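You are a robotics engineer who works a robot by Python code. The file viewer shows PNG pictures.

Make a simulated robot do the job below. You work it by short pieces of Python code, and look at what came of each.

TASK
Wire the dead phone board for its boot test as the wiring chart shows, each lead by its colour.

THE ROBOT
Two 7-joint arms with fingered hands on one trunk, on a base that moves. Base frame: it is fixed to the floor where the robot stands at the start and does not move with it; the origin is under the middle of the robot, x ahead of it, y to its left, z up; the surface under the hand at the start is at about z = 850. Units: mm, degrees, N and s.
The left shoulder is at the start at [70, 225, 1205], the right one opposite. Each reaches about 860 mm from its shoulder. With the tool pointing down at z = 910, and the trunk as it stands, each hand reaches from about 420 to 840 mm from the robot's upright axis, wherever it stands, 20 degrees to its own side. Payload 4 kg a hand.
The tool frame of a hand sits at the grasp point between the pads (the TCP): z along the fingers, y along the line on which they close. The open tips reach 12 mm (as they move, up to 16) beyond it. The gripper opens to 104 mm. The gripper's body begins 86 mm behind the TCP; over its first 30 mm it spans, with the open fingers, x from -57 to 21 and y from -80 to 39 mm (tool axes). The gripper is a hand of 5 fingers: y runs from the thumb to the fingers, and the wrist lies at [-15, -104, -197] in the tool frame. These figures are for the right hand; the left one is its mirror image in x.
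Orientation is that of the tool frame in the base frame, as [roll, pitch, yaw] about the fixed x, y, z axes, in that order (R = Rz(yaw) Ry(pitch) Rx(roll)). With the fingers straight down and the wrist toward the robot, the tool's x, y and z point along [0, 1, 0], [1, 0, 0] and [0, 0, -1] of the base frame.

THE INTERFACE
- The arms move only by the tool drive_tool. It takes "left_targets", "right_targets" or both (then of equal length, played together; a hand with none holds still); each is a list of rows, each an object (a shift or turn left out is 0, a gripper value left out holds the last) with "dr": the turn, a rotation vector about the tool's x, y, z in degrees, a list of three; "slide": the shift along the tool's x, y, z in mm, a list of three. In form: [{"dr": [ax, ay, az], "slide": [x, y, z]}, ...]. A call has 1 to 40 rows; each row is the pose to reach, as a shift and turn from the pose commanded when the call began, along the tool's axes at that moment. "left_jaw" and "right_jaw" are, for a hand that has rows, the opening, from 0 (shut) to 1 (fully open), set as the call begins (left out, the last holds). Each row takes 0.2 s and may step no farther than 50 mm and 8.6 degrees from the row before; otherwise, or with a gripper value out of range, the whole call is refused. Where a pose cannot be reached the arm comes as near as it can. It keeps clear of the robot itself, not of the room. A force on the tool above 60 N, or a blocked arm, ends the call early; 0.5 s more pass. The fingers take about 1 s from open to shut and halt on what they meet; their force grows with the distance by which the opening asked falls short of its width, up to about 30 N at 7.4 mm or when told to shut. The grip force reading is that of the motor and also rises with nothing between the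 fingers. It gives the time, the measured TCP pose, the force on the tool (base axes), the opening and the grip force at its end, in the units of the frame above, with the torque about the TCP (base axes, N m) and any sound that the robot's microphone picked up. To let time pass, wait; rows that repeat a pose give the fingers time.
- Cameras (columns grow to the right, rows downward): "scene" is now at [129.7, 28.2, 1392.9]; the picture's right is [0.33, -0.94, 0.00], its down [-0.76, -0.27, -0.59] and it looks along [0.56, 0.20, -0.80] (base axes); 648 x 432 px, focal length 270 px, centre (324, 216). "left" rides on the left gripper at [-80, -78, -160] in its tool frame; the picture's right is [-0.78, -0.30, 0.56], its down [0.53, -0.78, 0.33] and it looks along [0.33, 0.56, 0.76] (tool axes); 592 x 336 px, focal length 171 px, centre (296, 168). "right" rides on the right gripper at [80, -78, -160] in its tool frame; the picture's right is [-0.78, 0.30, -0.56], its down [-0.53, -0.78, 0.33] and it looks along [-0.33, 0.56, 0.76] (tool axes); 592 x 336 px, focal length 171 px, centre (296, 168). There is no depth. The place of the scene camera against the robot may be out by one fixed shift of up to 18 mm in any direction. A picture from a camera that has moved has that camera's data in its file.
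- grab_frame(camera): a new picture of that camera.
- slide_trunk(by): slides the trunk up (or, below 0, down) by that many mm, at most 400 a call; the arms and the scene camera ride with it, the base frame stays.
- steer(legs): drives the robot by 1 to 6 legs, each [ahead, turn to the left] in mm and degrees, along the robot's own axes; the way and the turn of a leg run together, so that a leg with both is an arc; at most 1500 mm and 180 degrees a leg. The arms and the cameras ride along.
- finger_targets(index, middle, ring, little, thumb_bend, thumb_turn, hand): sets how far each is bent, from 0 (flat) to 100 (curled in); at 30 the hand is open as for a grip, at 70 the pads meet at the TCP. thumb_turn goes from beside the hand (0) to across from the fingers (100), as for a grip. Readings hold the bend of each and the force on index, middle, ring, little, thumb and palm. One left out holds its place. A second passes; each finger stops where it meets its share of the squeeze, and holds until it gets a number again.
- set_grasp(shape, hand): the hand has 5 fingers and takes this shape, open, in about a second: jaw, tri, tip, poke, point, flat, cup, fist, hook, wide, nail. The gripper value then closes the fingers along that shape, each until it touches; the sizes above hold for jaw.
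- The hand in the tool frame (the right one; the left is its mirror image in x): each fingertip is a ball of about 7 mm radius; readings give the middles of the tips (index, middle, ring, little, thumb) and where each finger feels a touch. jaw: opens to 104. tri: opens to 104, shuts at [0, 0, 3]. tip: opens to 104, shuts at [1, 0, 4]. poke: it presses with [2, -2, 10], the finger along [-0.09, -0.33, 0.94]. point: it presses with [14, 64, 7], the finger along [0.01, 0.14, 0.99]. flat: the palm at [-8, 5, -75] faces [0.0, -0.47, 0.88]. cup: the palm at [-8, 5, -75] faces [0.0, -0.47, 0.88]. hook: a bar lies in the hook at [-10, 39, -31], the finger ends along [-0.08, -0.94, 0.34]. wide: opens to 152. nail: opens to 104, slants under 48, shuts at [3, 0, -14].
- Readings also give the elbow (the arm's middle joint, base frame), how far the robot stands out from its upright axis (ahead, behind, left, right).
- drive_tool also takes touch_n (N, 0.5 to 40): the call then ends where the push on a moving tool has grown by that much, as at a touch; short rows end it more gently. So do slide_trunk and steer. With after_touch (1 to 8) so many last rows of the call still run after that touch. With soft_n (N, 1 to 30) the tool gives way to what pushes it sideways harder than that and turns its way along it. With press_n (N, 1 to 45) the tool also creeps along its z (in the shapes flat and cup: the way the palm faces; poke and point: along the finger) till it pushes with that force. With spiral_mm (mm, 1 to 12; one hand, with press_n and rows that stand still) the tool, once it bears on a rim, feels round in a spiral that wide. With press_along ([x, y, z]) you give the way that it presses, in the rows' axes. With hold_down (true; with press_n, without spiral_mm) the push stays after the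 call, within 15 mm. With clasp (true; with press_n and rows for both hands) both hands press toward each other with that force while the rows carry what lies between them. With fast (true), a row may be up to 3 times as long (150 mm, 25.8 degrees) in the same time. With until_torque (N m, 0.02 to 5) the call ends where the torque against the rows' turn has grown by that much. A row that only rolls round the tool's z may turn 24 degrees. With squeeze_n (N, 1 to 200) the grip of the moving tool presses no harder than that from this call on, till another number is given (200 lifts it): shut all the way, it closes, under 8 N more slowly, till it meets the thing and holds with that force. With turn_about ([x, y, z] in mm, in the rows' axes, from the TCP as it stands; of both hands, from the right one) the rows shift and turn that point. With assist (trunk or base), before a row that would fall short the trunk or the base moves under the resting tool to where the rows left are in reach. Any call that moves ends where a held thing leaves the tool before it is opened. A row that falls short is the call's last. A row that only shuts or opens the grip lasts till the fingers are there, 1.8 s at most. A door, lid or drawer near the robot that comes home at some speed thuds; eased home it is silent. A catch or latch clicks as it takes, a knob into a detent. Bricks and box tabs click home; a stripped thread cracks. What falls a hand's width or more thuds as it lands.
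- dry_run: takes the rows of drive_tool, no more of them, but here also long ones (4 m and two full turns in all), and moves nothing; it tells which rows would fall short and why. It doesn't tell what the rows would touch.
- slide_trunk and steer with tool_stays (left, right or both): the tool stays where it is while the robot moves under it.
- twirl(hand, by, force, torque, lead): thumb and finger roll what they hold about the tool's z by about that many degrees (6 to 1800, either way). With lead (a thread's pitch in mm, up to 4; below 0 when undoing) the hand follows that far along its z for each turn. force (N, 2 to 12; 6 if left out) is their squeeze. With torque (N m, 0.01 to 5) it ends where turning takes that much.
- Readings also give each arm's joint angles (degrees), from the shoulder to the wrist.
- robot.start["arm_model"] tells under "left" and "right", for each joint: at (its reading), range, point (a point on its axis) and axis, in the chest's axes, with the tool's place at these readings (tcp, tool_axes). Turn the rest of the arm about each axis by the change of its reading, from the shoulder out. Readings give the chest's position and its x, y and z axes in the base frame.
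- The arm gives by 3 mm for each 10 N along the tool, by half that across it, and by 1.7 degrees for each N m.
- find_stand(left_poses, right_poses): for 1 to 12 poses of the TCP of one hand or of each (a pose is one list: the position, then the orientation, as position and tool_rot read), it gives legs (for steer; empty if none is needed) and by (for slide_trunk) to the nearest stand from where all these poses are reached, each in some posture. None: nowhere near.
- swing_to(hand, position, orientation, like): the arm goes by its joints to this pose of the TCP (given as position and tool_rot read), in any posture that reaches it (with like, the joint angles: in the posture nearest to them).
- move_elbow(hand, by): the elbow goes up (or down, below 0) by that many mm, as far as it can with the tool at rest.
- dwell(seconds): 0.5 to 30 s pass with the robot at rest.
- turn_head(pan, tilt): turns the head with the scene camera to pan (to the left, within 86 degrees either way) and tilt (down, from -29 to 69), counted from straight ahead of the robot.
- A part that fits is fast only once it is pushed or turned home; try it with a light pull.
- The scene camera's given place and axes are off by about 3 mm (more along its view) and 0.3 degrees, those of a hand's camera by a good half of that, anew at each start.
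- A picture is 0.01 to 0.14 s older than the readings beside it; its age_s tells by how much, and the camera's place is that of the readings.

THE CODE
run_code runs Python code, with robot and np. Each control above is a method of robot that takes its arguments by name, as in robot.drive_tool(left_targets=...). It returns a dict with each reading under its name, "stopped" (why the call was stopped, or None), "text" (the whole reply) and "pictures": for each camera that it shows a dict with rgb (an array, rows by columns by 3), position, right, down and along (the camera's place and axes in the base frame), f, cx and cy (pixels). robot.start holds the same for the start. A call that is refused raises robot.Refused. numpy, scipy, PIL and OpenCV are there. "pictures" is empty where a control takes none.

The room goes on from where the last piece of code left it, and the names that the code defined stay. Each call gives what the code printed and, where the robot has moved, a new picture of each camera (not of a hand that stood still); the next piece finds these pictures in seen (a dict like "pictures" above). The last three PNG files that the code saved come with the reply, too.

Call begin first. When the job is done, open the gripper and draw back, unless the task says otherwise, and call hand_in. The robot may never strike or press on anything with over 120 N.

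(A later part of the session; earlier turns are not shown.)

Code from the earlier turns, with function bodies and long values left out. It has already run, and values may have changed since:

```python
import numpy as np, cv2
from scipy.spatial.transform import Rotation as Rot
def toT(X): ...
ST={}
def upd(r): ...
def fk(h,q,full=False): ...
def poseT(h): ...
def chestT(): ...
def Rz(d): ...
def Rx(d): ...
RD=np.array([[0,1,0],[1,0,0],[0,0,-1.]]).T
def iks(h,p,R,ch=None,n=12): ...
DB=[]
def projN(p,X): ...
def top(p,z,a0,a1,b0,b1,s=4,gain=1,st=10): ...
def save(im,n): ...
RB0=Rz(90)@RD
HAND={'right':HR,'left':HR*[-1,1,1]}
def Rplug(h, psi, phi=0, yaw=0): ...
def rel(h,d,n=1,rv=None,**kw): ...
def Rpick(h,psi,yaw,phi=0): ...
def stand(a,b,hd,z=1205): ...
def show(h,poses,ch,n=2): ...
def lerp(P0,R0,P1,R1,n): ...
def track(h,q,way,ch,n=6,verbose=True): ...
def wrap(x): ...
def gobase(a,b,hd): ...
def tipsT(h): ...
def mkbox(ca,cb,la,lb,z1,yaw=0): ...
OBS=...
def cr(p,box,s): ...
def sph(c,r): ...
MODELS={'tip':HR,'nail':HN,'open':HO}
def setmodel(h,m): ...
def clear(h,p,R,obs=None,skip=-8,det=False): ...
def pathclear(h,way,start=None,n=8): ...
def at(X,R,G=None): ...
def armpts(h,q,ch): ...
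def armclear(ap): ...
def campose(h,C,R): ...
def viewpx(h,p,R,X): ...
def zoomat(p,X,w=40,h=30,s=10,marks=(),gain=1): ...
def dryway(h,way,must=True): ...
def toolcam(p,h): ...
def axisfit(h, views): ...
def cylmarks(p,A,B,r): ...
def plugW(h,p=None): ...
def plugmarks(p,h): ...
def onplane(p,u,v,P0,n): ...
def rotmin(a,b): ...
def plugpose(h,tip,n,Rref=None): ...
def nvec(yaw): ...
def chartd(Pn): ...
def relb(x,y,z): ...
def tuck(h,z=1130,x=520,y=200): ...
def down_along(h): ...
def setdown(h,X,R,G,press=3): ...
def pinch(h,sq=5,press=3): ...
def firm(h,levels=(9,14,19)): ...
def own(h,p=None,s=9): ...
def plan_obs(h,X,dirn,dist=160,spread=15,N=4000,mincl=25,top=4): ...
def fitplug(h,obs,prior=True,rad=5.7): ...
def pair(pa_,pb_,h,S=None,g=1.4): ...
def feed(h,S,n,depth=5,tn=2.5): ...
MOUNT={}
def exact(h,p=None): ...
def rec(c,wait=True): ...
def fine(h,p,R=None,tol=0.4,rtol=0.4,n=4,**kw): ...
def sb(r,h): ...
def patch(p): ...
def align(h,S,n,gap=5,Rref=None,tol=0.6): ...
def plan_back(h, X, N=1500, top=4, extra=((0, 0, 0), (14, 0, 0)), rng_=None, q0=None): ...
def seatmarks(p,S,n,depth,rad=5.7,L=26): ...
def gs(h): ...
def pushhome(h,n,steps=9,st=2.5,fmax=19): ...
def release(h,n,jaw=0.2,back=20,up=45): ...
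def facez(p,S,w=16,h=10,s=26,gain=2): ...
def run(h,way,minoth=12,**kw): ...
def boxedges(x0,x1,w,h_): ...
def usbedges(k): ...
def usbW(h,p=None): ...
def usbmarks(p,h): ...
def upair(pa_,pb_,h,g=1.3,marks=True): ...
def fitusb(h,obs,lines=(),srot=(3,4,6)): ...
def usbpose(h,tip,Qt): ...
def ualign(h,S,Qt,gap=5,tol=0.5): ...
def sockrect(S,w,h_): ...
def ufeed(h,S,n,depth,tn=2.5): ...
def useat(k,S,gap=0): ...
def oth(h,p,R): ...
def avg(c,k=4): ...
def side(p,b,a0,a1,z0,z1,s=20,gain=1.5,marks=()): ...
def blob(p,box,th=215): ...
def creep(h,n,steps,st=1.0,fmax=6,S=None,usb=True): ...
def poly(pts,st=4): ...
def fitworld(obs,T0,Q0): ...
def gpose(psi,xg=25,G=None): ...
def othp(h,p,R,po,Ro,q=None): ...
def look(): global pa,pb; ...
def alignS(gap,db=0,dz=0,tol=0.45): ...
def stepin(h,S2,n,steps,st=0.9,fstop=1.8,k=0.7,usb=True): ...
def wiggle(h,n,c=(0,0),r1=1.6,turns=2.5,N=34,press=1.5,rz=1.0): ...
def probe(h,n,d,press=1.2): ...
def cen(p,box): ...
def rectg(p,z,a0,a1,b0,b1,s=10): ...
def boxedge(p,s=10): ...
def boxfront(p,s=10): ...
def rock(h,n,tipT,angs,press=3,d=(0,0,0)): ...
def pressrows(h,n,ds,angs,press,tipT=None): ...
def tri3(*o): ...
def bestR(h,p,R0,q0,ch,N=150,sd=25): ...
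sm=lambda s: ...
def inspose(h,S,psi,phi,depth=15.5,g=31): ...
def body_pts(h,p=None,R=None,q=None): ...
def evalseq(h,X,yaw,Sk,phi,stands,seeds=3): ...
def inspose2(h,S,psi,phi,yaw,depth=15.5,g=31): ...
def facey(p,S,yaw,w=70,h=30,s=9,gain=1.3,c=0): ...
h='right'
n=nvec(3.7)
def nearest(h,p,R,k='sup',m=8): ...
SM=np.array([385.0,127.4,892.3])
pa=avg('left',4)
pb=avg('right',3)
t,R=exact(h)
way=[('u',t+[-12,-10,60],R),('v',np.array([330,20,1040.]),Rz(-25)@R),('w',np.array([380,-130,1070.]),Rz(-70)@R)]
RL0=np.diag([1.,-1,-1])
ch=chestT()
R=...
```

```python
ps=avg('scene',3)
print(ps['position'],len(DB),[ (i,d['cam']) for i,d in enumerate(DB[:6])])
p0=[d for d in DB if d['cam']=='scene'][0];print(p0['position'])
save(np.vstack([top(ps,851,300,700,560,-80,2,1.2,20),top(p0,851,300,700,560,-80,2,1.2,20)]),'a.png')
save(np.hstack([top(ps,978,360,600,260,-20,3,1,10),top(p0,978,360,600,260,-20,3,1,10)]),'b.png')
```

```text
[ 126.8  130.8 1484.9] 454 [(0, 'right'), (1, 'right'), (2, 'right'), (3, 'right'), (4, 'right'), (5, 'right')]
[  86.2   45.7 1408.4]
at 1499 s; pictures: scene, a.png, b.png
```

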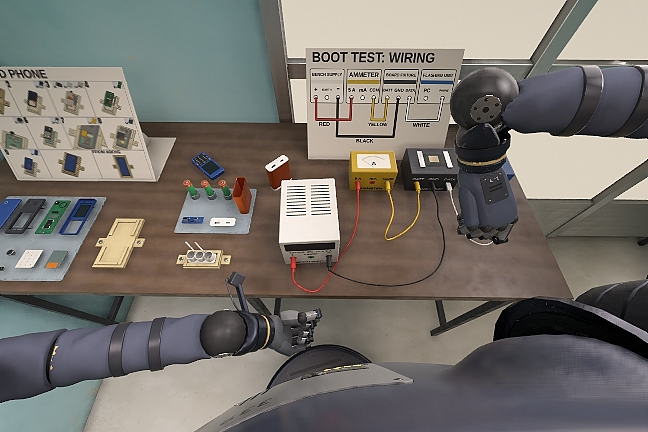

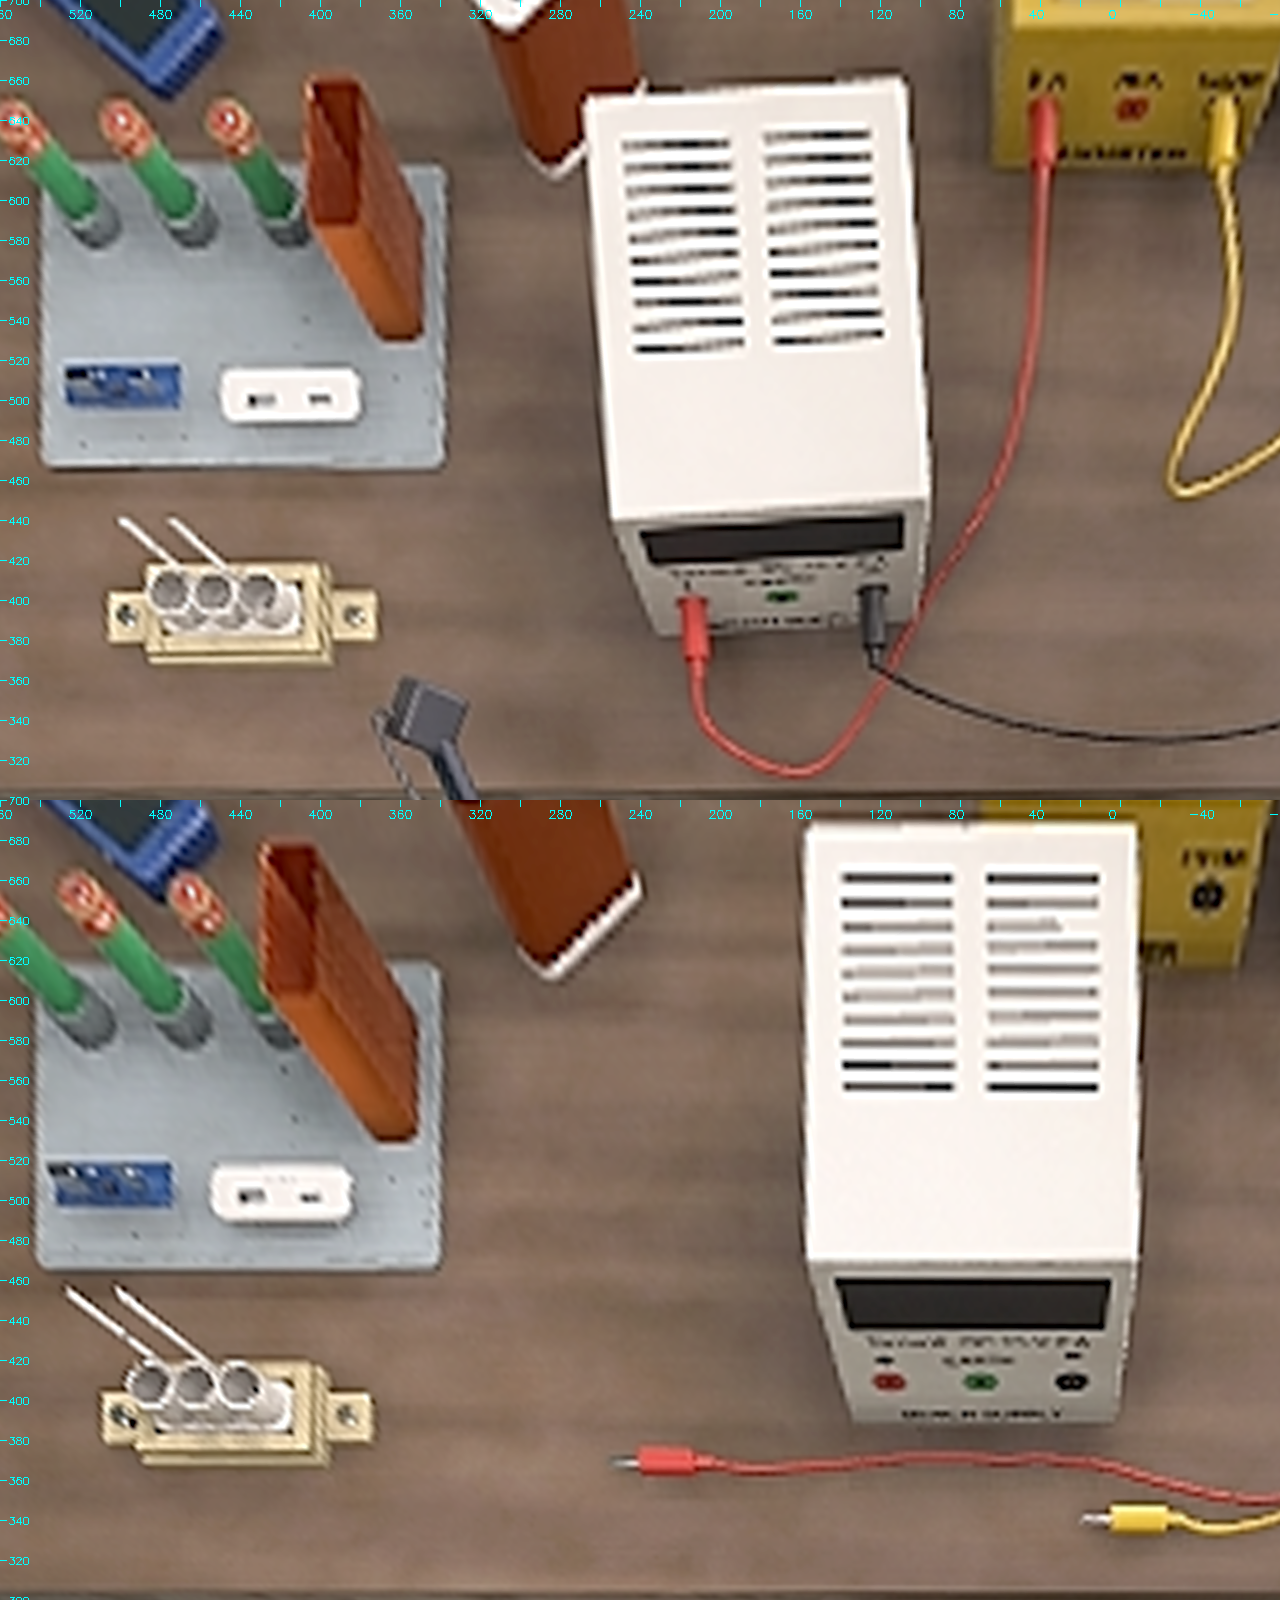

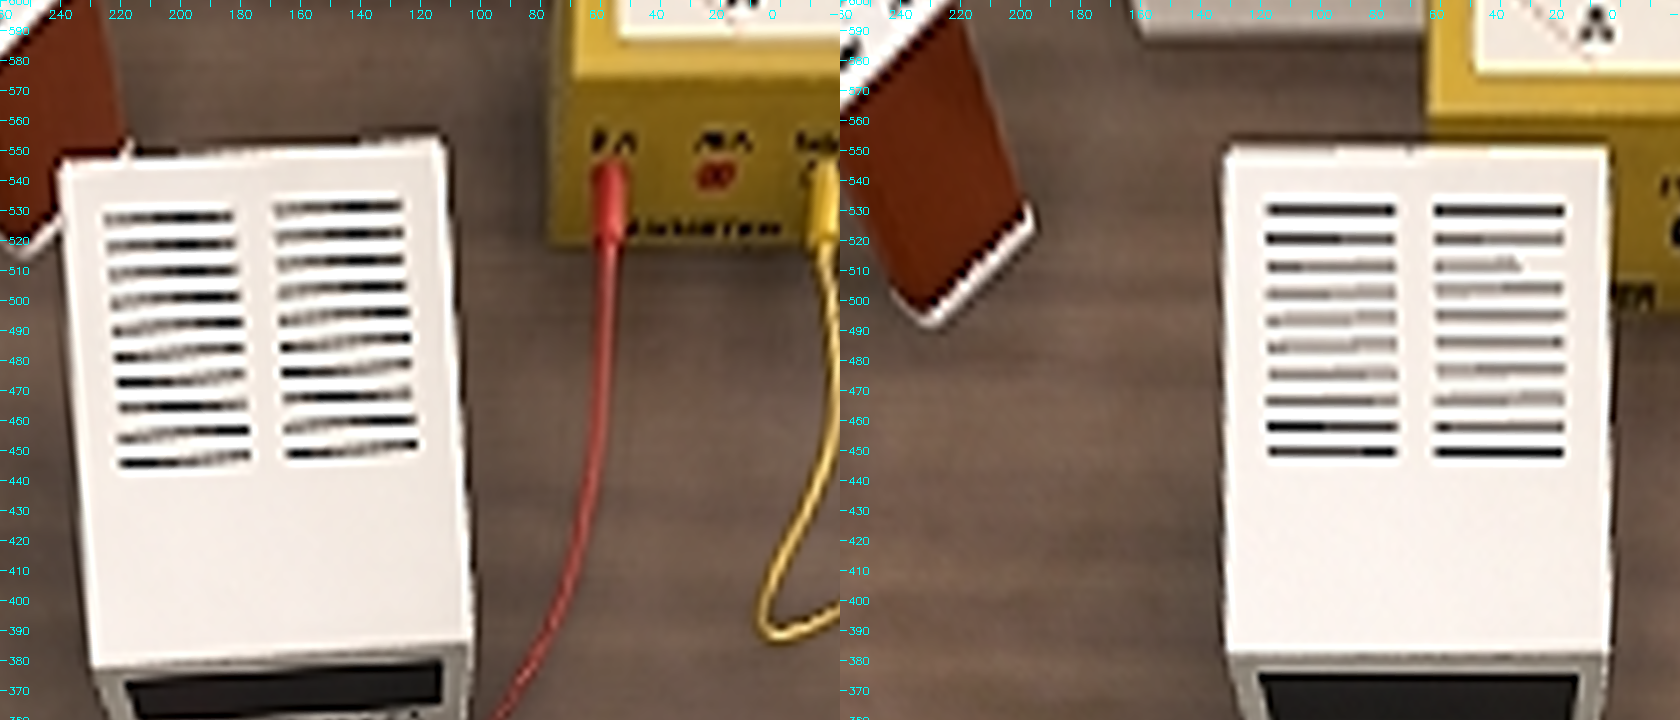

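```python
OBS['case']=mkbox(560,362,66,30,938);OBS['trayflat']=mkbox(540,440,152,204,870);OBS['holder']=mkbox(395,437,60,140,935)
setmodel('left','nail')
Rp=Rz(5)@Rx(-15)@RL0
W=(MODELS['fist']*[-1,1,1])@Rp.T;mm=(W@nvec(93.7)).min();c=W[W@nvec(93.7)<mm+2.5];print(c.min(0),c.max(0),c.mean(0))
PP=np.array([468-c[:,0].mean(),241-c[:,1].min()+10,866-W[:,2].min()]);print(PP)
t,R=exact('left');q0=np.array(ST['left_joint angles']);ch=chestT()
w1=[('back',t+[-25,60,30],R),('up',np.array([250,260,1060.]),R)]
m,e,q1=track('left',q0,w1,ch)
qs=iks('left',PP+[-30,10,200],Rp,ch);print(qs)
q2=min(qs,key=lambda q:abs(q-q1).max())
w2=[]
for s in (0.25,0.5,0.75,1):
    p_,R_=fk('left',q1+(q2-q1)*s);w2.append(('j%.2f'%s,ch[1]@p_+ch[0],ch[1]@R_))
m,e,q3=track('left',q1,w2,ch)
for nm,p,R_ in w1+w2:print(nm,p,clear('left',p,R_,det=True),oth('left',p,R_))
setmodel('left','fist')
w3=[('over',PP+[0,0,130],Rp),('mid',PP+[0,0,60],Rp),('down',PP,Rp),('end',PP-[0,105,0],Rp)]
track('left',q3,w3,ch)
for nm,p,R_ in w3[:3]:print(nm,p,clear('left',p,R_,det=True),oth('left',p,R_))
setmodel('left','nail')
```

```text
[ -0.6 -28.6  33.2] [ 20.3 -25.7  45.6] [  9.9 -27.1  38.6]
[458.1 279.6 863.4]
   back [   3   50  -60  126 -128   46  -37] m 18 e 0.0 elb [ -33.  589. 1091.]
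   up [ 29  69 -57 142 -96  52 -33] m 2 e 10.4 elb [  -2.  663. 1206.]
[array([ 51.5,  38. , -53.1, 100.7, 102.8, -71.3, -53.1]), array([ 73.4,  44.6, -83.6, 100.8, -58.9,  53.9, 119.1])]
   j0.25 [ 37  62 -60 132 -88  54   5] m 4 e 0.0 elb [  38.  655. 1189.]
   j0.50 [ 47  56 -65 121 -79  56  44] m 14 e 0.0 elb [  84.  646. 1188.]
   j0.75 [ 58  50 -71 111 -71  56  82] m 24 e 0.0 elb [ 132.  636. 1202.]
   j1.00 [ 72  45 -82 101 -60  55 120] m 34 e 0.0 elb [ 179.  625. 1243.]
back [226.9 197.4 891.2] {} 349
up [ 250.  260. 1060.] {} 346
j0.25 [ 321.9  279.1 1041.2] {} 361
j0.50 [ 369.3  292.6 1029.1] {} 338
j0.75 [ 400.8  296.6 1033.4] {} 321
j1.00 [ 428.1  289.6 1063.4] {} 304
   over [ 67  37 -84  89 -60  53 111] m 45 e 0.0 elb [ 202.  598. 1210.]
   mid [ 58  34 -82  81 -63  52 103] m 56 e 0.0 elb [ 198.  579. 1168.]
   down [ 51  30 -79  72 -64  53  95] m 53 e 0.0 elb [ 196.  555. 1135.]
   end [ 52  20 -84  74 -71  44 107] m 43 e 0.0 elb [ 227.  509. 1124.]
over [458.1 279.6 993.4] {} 327
mid [458.1 279.6 923.4] {'sup': 7.2} 367
down [458.1 279.6 863.4] {'sup': 7.2, 'tray': 23.1, 'holder': 21.1, 'trayflat': 10.5, 'tab': 13.2} 397
at 1499 s; pictures: none, as the robot has not moved
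```

```python
OBS['redloop']=mkbox(335,180,55,90,895)
best=[]
pend=np.array([420,290,1040.])
rv=Rot.from_matrix(Rp@R.T).as_rotvec();ang=np.linalg.norm(rv);print(np.degrees(rv),np.degrees(ang))
for alt in (0,1):
    v=rv if alt==0 else rv*(1-2*np.pi/ang)
    Ri=lambda s:Rot.from_rotvec(v*s).as_matrix()@R
    way=[('a',np.array([250,150,930.]),Ri(0.05)),('b',np.array([290,180,1000.]),Ri(0.2)),('c',np.array([340,220,1040.]),Ri(0.45)),('d',np.array([390,260,1050.]),Ri(0.72)),('e',pend,Rp)]
    print(alt);track('left',q0,way,ch)
    P_,R_=t,R
    for nm,p,Rr in way:
        print('    ',nm,round(min(clear('left',a,b) for a,b in lerp(P_,R_,p,Rr,8))),oth('left',p,Rr));P_,R_=p,Rr
    best.append(way)
```

```text
[-20.1 124.9 116.4] 171.88476827632368
0
   a [  10   41  -64  130 -135   57  -16] m 14 e 0.0 elb [   8.  562. 1061.]
   b [  30   44  -66  136 -119   62   18] m 8 e 0.0 elb [  76.  597. 1105.]
   c [ 51  47 -70 130 -96  60  57] m 9 e 0.0 elb [ 131.  621. 1169.]
   d [ 62  46 -74 115 -76  57  87] m 16 e 0.0 elb [ 158.  626. 1208.]
   e [ 69  45 -82 101 -62  54 118] m 31 e 0.0 elb [ 172.  626. 1229.]
     a 45 285
     b 57 281
     c 74 275
     d 73 279
     e 78 313
1
   a [  10   42  -63  129 -134   54  -35] m 15 e 0.0 elb [   6.  565. 1064.]
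   b [  28   47  -64  131 -119   53  -60] m 13 e 0.0 elb [  61.  605. 1111.]
   c [  47   50  -69  121  -95   48 -117] m 15 e 0.0 elb [ 110.  629. 1167.]
   d [  39   40  -46  111  -92   68 -170] m 2 e 24.6 elb [ 123.  592. 1120.]
   e [ 112   30 -145  102 -162  -33 -122] m 2 e 56.2 elb [ 235.  575. 1409.]
     a 45 284
     b 40 280
     c 33 306
     d 46 307
     e 81 313
at 1499 s; pictures: none, as the robot has not moved
```

```python
v=rv;Ri=lambda s:Rot.from_rotvec(v*s).as_matrix()@R
way=[('a',np.array([250,135,935.]),Ri(0.05)),('b',np.array([305,150,1005.]),Ri(0.2)),('c',np.array([360,200,1040.]),Ri(0.45)),('d',np.array([400,255,1050.]),Ri(0.72)),('e',np.array([440,290,1040.]),Rp)]
run('left',way,mincl=20)
r=upd(robot.set_grasp(shape='fist',hand='left'));setmodel('left','fist')
print(poseT('left'),ST['left_joint angles'],ST['left_fingertips'],toT(ST['left_wrist_force']))
```

```text
(array([ 439.5,  290.2, 1041.1]), array([[ 1. ,  0.1,  0. ],
       [ 0.1, -1. , -0.3],
       [ 0. ,  0.3, -1. ]])) [62.0, 41.1, -70.5, 97.1, -67.9, 60.8, 120.4] [[-4.9, -5.6, -52.6], [9.8, -8.6, -52.9], [25.0, -9.8, -58.1], [36.5, -9.4, -61.0], [-20.4, 20.2, -19.7]] [-0.6 -0.2 -0.4]
at 1510 s; pictures: scene, left
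```

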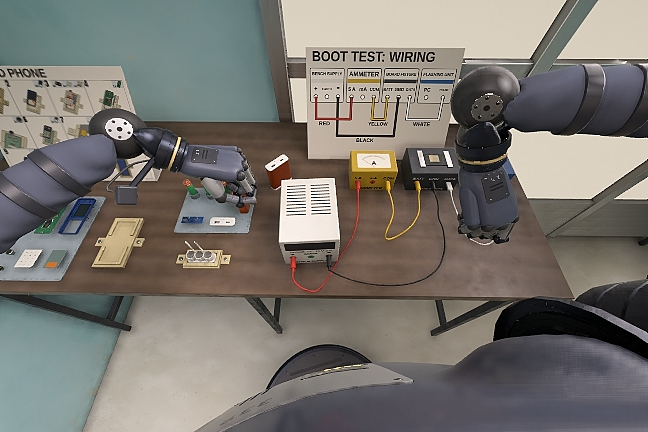

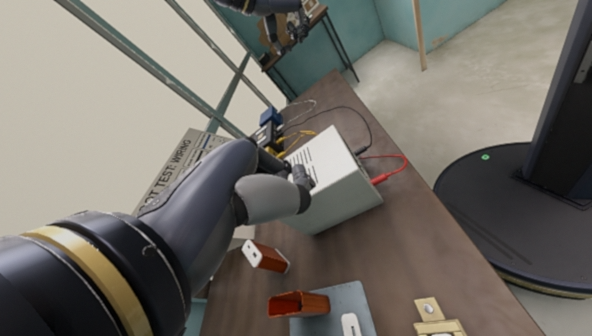

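```python
def campic(h,p,R):
    M=MOUNT[h];A=R@M[1];return dict(position=p+R@M[0],right=A[:,0],down=A[:,1],along=A[:,2],f=171,cx=296,cy=168,cam=h)
ch=chestT();qR=np.array(ST['right_joint angles']);print(qR)
TG=np.array([(613,47,889),(577,47,889),(553,20,860),(470,20,855),(385,20,855)])
for yaw in (-113,-135,-150,-165):
    for pos in [(470,-60,1010),(520,-60,1010),(440,-100,1010)]:
        Rr=Rplug('right',78,-1,yaw);pc=campic('right',np.array(pos,float),Rr)
        uv=np.array([projN(pc,x)[0] for x in TG]).round().astype(int).tolist()
        m,e,q=track('right',qR,[('x',np.array(pos,float),Rr)],ch,verbose=False)
        print(yaw,pos,pc['position'].round(),uv,round(m),round(e))
```

```text
[ 100.3   72.9 -109.6  131.8  -77.1  103.6   58.4]
-113 (470, -60, 1010) [ 527. -133. 1182.] [[334, 317], [330, 288], [306, 272], [301, 225], [297, 186]] 11 0
-113 (520, -60, 1010) [ 577. -133. 1182.] [[328, 278], [325, 254], [303, 242], [299, 201], [296, 166]] 11 0
-113 (440, -100, 1010) [ 497. -173. 1182.] [[359, 336], [353, 307], [328, 289], [320, 240], [314, 199]] 10 0
-135 (470, -60, 1010) [ 495. -149. 1182.] [[350, 275], [340, 254], [316, 249], [297, 210], [281, 174]] 12 0
-135 (520, -60, 1010) [ 545. -149. 1182.] [[337, 247], [328, 228], [305, 224], [287, 188], [273, 155]] 11 0
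-135 (440, -100, 1010) [ 465. -189. 1182.] [[372, 280], [362, 260], [338, 255], [318, 216], [301, 181]] 11 0
-150 (470, -60, 1010) [ 471. -152. 1182.] [[353, 248], [341, 232], [318, 233], [292, 201], [268, 170]] 12 0
-150 (520, -60, 1010) [ 521. -152. 1182.] [[336, 226], [325, 212], [302, 213], [278, 183], [255, 152]] 12 0
-150 (440, -100, 1010) [ 441. -192. 1182.] [[372, 246], [361, 232], [338, 233], [312, 202], [289, 172]] 12 0
-165 (470, -60, 1010) [ 447. -149. 1182.] [[351, 223], [337, 212], [316, 218], [285, 194], [254, 169]] 13 0
-165 (520, -60, 1010) [ 497. -149. 1182.] [[332, 208], [319, 197], [298, 203], [267, 179], [236, 154]] 13 0
-165 (440, -100, 1010) [ 417. -189. 1182.] [[367, 217], [354, 207], [334, 212], [305, 190], [276, 166]] 13 0
at 1510 s; pictures: none, as the robot has not moved
```

```python
poly=np.array([(268,228),(288,168),(328,128),(375,143),(445,203),(592,222),(592,336),(402,336),(345,248),(298,266)],np.float32)
def free(uv):return min(-cv2.pointPolygonTest(poly,(float(uv[0]),float(uv[1])),True),uv[0]-15,uv[1]-12,577-uv[0],324-uv[1])
res=[]
for yaw in range(-180,-29,15):
  for tl in (0,15):
    Rr=Rx(-tl)@Rplug('right',78,-1,yaw) if tl else Rplug('right',78,-1,yaw)
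    for a in range(400,641,40):
      for b in range(-200,1,40):
        for z in (960,1000):
            pos=np.array([a,b,z],float);pc=campic('right',pos,Rr);uv,zz=projN(pc,TG)
            if zz.min()<50:continue
            f=min(free(u) for u in uv)
            if f>3 and pc['position'][1]<-10:res.append((np.linalg.norm(pc['position']-TG[1]),yaw,tl,pos,Rr,f,pc['position']))
res.sort(key=lambda x:x[0]);print(len(res));k=0;CAND=[]
for d_,yaw,tl,pos,Rr,f,cp in res[:60]:
    if clear('right',pos,Rr)<25:continue
    m,e,q=track('right',qR,[('x',pos,Rr)],ch,verbose=False,n=4)
    if e<1 and m>5:print(len(CAND),round(d_),yaw,tl,pos,round(f),cp.round(),round(m),round(clear('right',pos,Rr)));CAND.append((pos,Rr))
    if len(CAND)>9:break
```

```text
63
0 271 -180 15 [640.   0. 960.] 11 [ 595.  -33. 1147.] 17 30
1 275 -180 0 [640.   0. 960.] 13 [ 595.  -81. 1132.] 17 34
2 282 -165 0 [640.   0. 960.] 5 [ 617.  -89. 1132.] 16 34
3 285 -180 15 [640. -40. 960.] 16 [ 595.  -73. 1147.] 17 30
4 296 -180 0 [640. -40. 960.] 12 [ 595. -121. 1132.] 17 35
5 304 -180 15 [640. -80. 960.] 23 [ 595. -113. 1147.] 16 30
6 309 -180 15 [ 640.    0. 1000.] 14 [ 595.  -33. 1187.] 16 70
7 311 -180 0 [ 640.    0. 1000.] 16 [ 595.  -81. 1172.] 16 74
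8 317 -165 0 [ 640.    0. 1000.] 9 [ 617.  -89. 1172.] 15 74
9 320 -180 0 [640. -80. 960.] 18 [ 595. -161. 1132.] 16 28
at 1510 s; pictures: none, as the robot has not moved
```

```python
OBS['sup']=mkbox(466.3,173,169,131,978,3.7)
PP=np.array([457.,279.,866.])
way=[('over',PP+[0,3,130],Rp),('mid',PP+[0,2,60],Rp)]
run('left',way,step=15)
p=rec('left');print(poseT('left')[0],toT(ST['left_wrist_force']))
print(clear('left',PP,Rp,det=True))
save(cv2.resize(p['rgb'],None,fx=2,fy=2,interpolation=cv2.INTER_CUBIC),'a.png')
ps=rec('scene');save(cr(ps,(140,120,400,300),4),'b.png')
```

```text
goto left stop None err [-1.  -2.8 -0.7] 0.2
[457.6 277.8 926. ] [0.2 0.1 0.4]
{'sup': 9.1, 'holder': 22.2, 'trayflat': 12.6, 'tab': 15.8}
at 1514 s; pictures: scene, left, a.png, b.png
```

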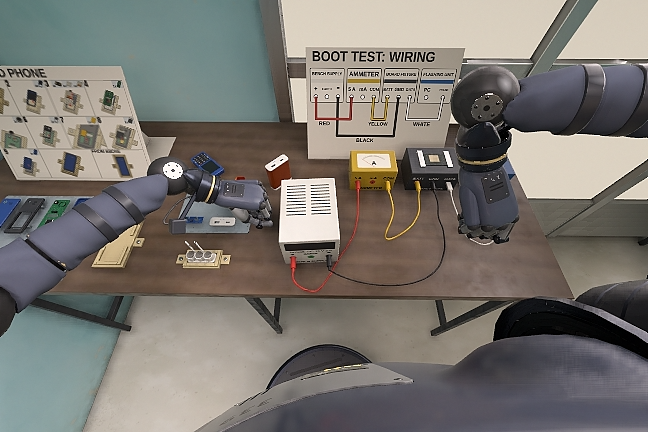

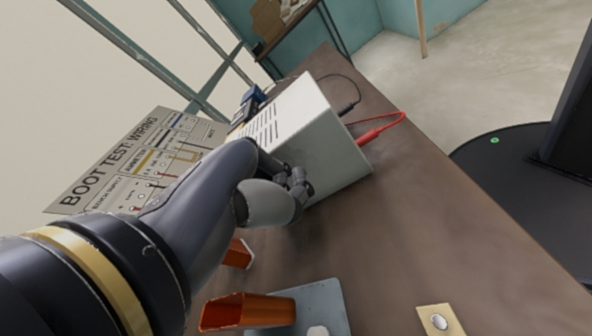

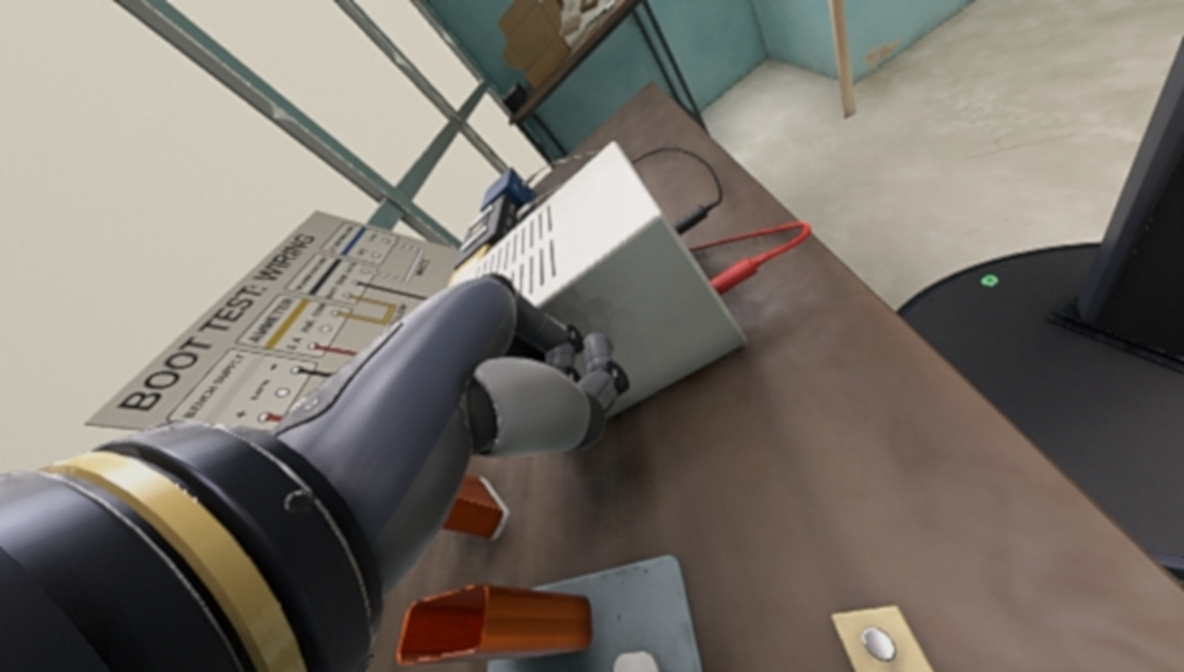

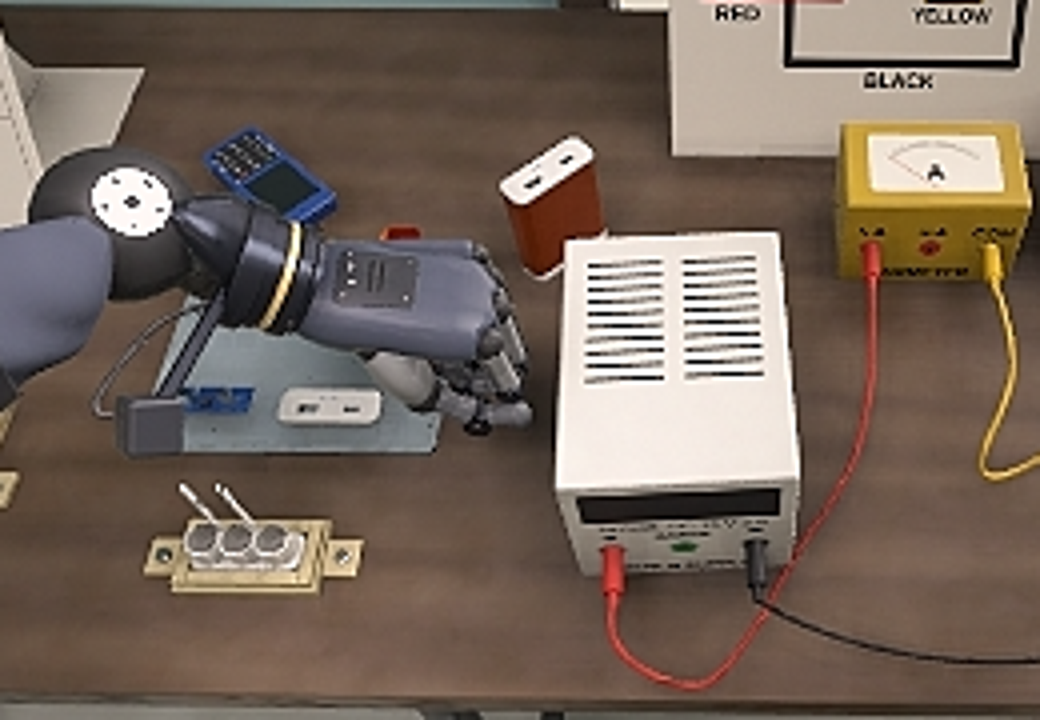

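```python
t=exact('left')[0];r=rel('left',PP-t,6,touch_n=3);print(r['stopped'],poseT('left')[0],toT(r['left_wrist_force']))
if not r['stopped']:
    r=rel('left',(0,-22,0),8,touch_n=3);print(r['stopped'],poseT('left')[0],toT(r['left_wrist_force']),r.get('left_touch'))
    if r['stopped']:
        for i in range(3):
            r=rel('left',(0,-14,0),5,touch_n=32,hold=2);print(i,r['stopped'],exact('left')[0],toT(r['left_wrist_force']),r['left_finger forces'],r['left_touch'] if 'left_touch' in r else '')
            if r['stopped']:break
ps=avg('scene',2)
save(top(ps,978,340,600,260,-20,3,1,10),'a.png');save(top(ps,851,300,640,260,-120,2.5,1.2,20),'b.png')
```

```text
None [455.5 281.1 864.7] [-0.3 -0.6 -0.5]
None [453.6 260.1 866.4] [0.2 2.  1. ] [None, [10.0, 29.8, -28.9], None, None, None]
at 1520 s; pictures: scene, left, a.png, b.png
```

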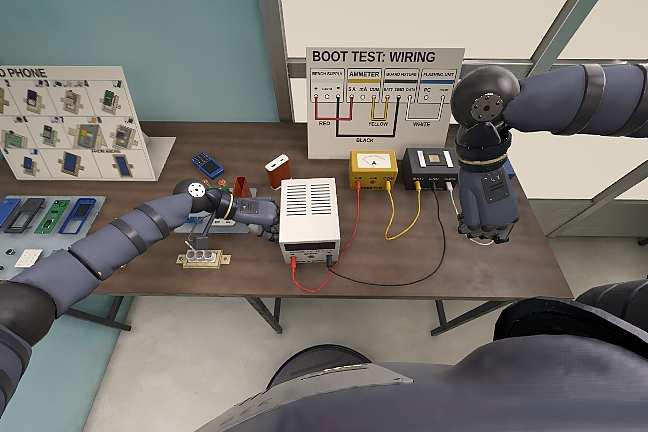

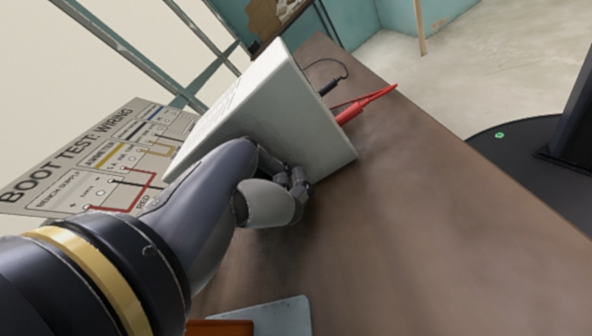

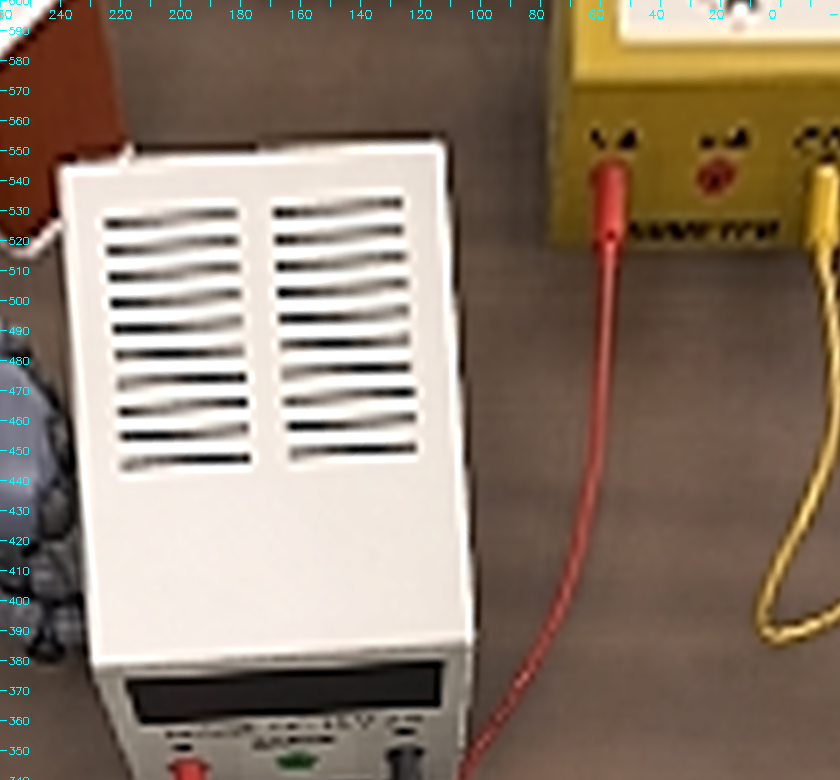

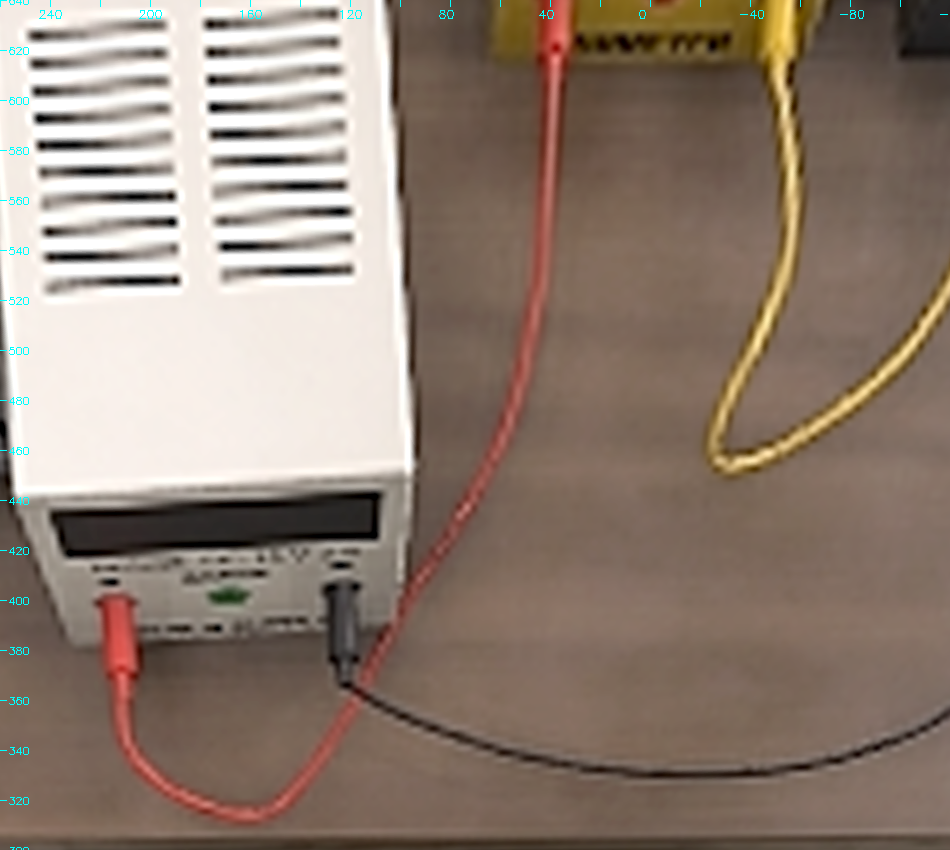

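```python
def shove(k,st=13,da=0):
    for i in range(k):
        r=rel('left',(da,-st,0),5,touch_n=32,hold=2);print(i,r['stopped'],exact('left')[0],toT(r['left_wrist_force']),r['left_finger forces'],r.get('left_touch'))
        if r['stopped'] or np.linalg.norm(r['left_wrist_force'])>30:break
r=rel('left',(4,3,0),2)
shove(3)
ps=avg('scene',2)
save(top(ps,978,340,600,260,-20,3,1,10),'a.png');save(top(ps,851,300,640,260,-120,2.5,1.2,20),'b.png')
```

```text
0 None [457.8 257.7 865.8] [-2.7 19.7  2.9] [1.6, 10.5, 0.0, 0.0, 7.4, 0.0] [[-8.7, 28.7, -32.4], [10.2, 29.3, -30.5], None, None, [-16.1, 22.8, -10.5]]
1 None [459.8 245.2 863.6] [ 1.  19.1  0.8] [0.0, 13.6, 0.1, 0.1, 5.2, 0.0] [None, [9.9, 31.1, -29.1], None, None, [-15.8, 24.3, -13.1]]
2 None [460.2 233.6 864.2] [-0.5 21.   2.2] [0.1, 15.1, 0.0, 0.1, 5.8, 0.1] [None, [10.2, 29.2, -29.2], None, None, [-16.6, 25.1, -12.1]]
at 1528 s; pictures: scene, left, a.png, b.png
```

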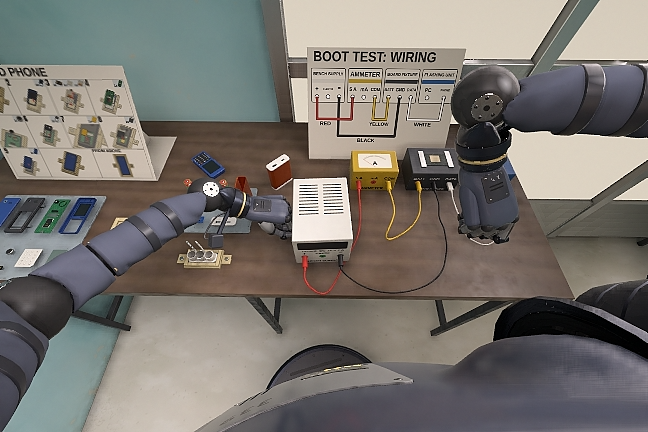

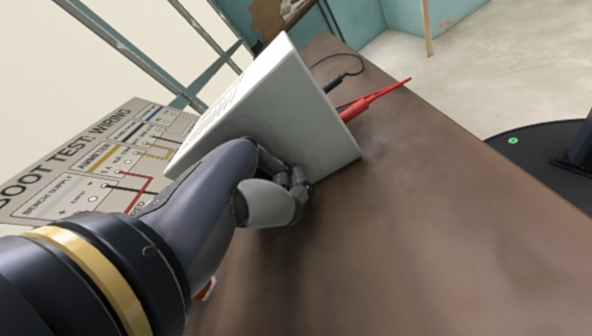

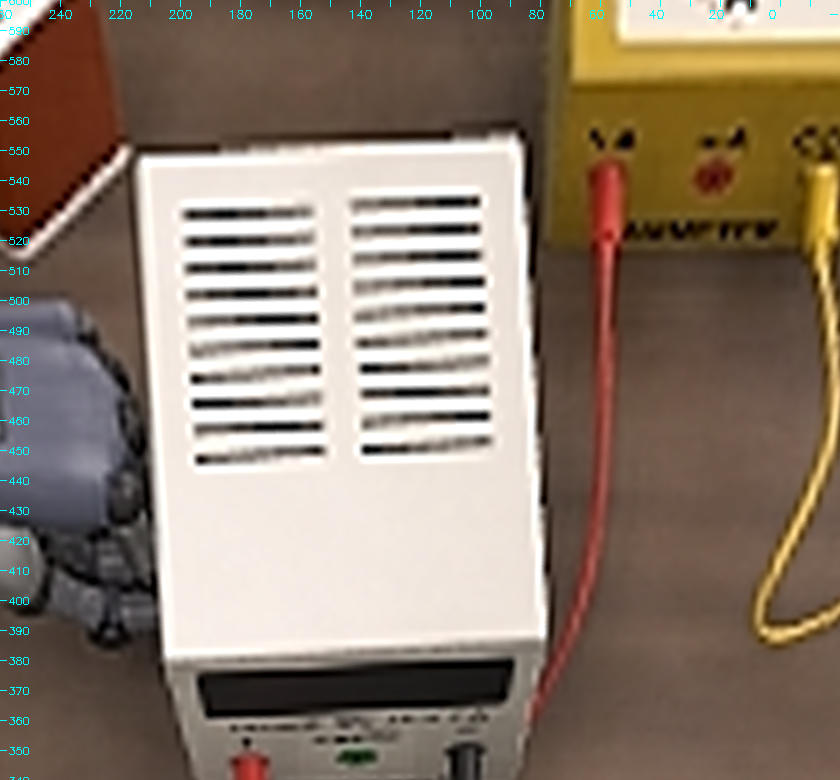

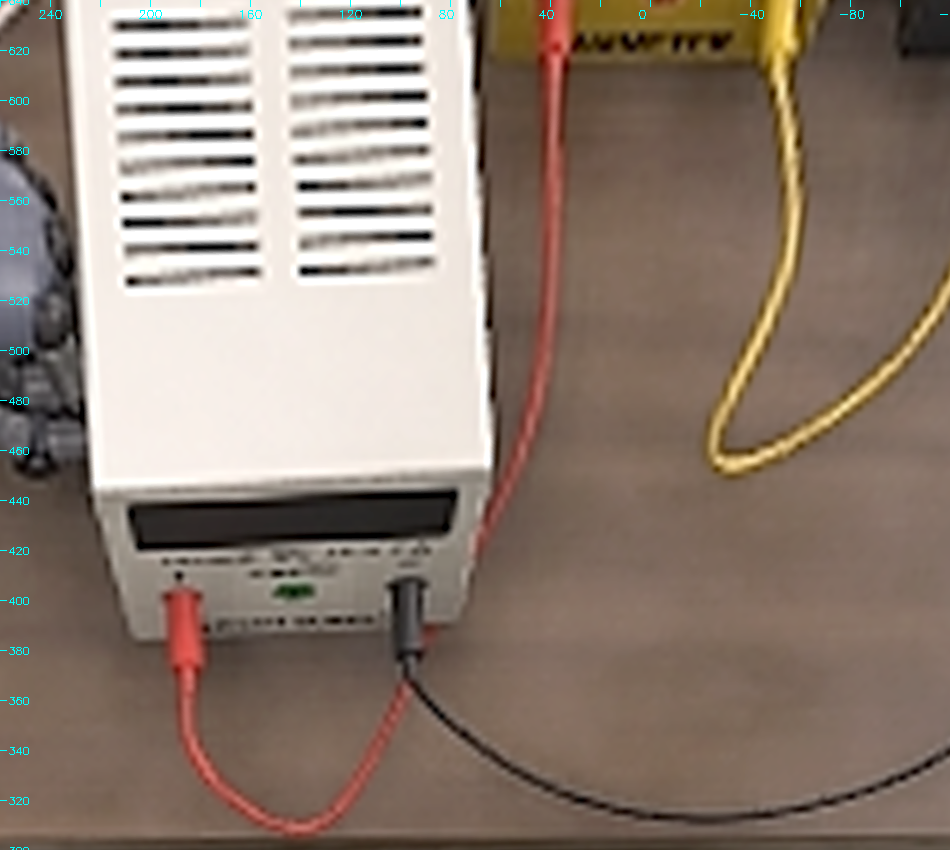

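```python
r=rel('left',(0,12,0),3);print(toT(r['left_wrist_force']))
OBS['sup']=mkbox(467.5,146,169,131,978,3.3);OBS['minus']=mkbox(367,100,42,12,899,3.7);OBS['redplus']=mkbox(361,184,42,12,899,3.7);OBS['redloop']=mkbox(335,154,55,90,895)
def search(TG,rng_a,rng_b,zs,yaws,tls,key,cond=lambda pc:True,N=80):
    res=[]
    for yaw in yaws:
      for tl in tls:
        Rr=Rx(tl)@Rplug('right',78,-1,yaw)
        for a in rng_a:
          for b in rng_b:
            for z in zs:
                pos=np.array([a,b,z],float);pc=campic('right',pos,Rr);uv,zz=projN(pc,TG)
                if zz.min()<50 or not cond(pc):continue
                f=min(free(u) for u in uv)
                if f>3:res.append((key(pc),yaw,tl,pos,Rr,f,pc['position']))
    res.sort(key=lambda x:x[0]);print(len(res));C=[];qR=np.array(ST['right_joint angles']);ch=chestT()
    for d_,yaw,tl,pos,Rr,f,cp in res[:N]:
        if clear('right',pos,Rr)<25:continue
        m,e,q=track('right',qR,[('x',pos,Rr)],ch,verbose=False,n=5)
        if e<1 and m>5:print(len(C),round(d_),yaw,tl,pos,round(f),cp.round(),round(m),round(clear('right',pos,Rr)));C.append((pos,Rr))
        if len(C)>7:break
    return C
TG=np.array([(380,85,853),(392,76,853),(450,55,853)])
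C=search(TG,range(280,561,40),range(-160,41,40),(915,950),range(-180,-29,15),(0,15,30,45),lambda pc:np.linalg.norm(pc['position']-TG[1])+0.7*(pc['position'][2]-850),lambda pc:pc['position'][1]<-20)
```

```text
[ 1.1  7.  -1.8]
1026
0 344 -180 45 [480.  40. 915.] 21 [ 435. -139.  980.] 17 26
1 346 -165 45 [480.  40. 915.] 26 [ 457. -145.  973.] 17 26
2 356 -90 45 [360.  40. 915.] 8 [ 441. -113. 1005.] 16 28
3 361 -75 45 [320.  40. 915.] 26 [ 409.  -98. 1021.] 13 41
4 367 -75 45 [360.  40. 915.] 11 [ 449.  -98. 1021.] 14 29
5 372 -165 45 [280.  40. 915.] 8 [ 257. -145.  973.] 19 42
6 374 -60 45 [280.  40. 915.] 25 [ 372.  -81. 1038.] 7 65
7 374 -60 45 [320.  40. 915.] 37 [ 412.  -81. 1038.] 11 40
at 1529 s; pictures: scene
```

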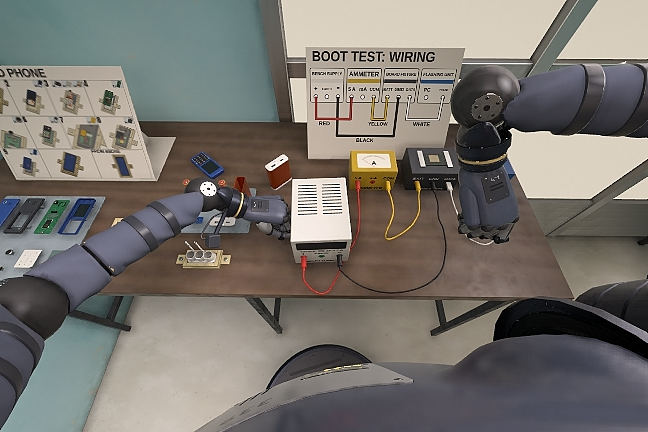

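```python
r=rel('left',(0,8,0),2);print(toT(r['left_wrist_force']))
Rv=C[3][1];pv=np.array([320,20,925.])
t,R=poseT('right');Rm=lerp(t,R,pv,Rv,2)[0][1]
run('right',[('m',np.array([345,-50,1010.]),Rm),('v',pv,Rv)],mincl=15)
pb=avg('right',4)
save(cv2.resize(pb['rgb'],None,fx=2,fy=2,interpolation=cv2.INTER_CUBIC),'a.png')
save(zoomat(pb,(400,72,860),50,35,12,[],1.4),'b.png')
```

```text
[-0.  -0.3 -0.8]
goto right stop None err [-2.7  0.8  1.1] 0.4
zoom right origin (np.int64(172), np.int64(230)) scale 12
at 1535 s; pictures: scene, right, left, a.png, b.png
```

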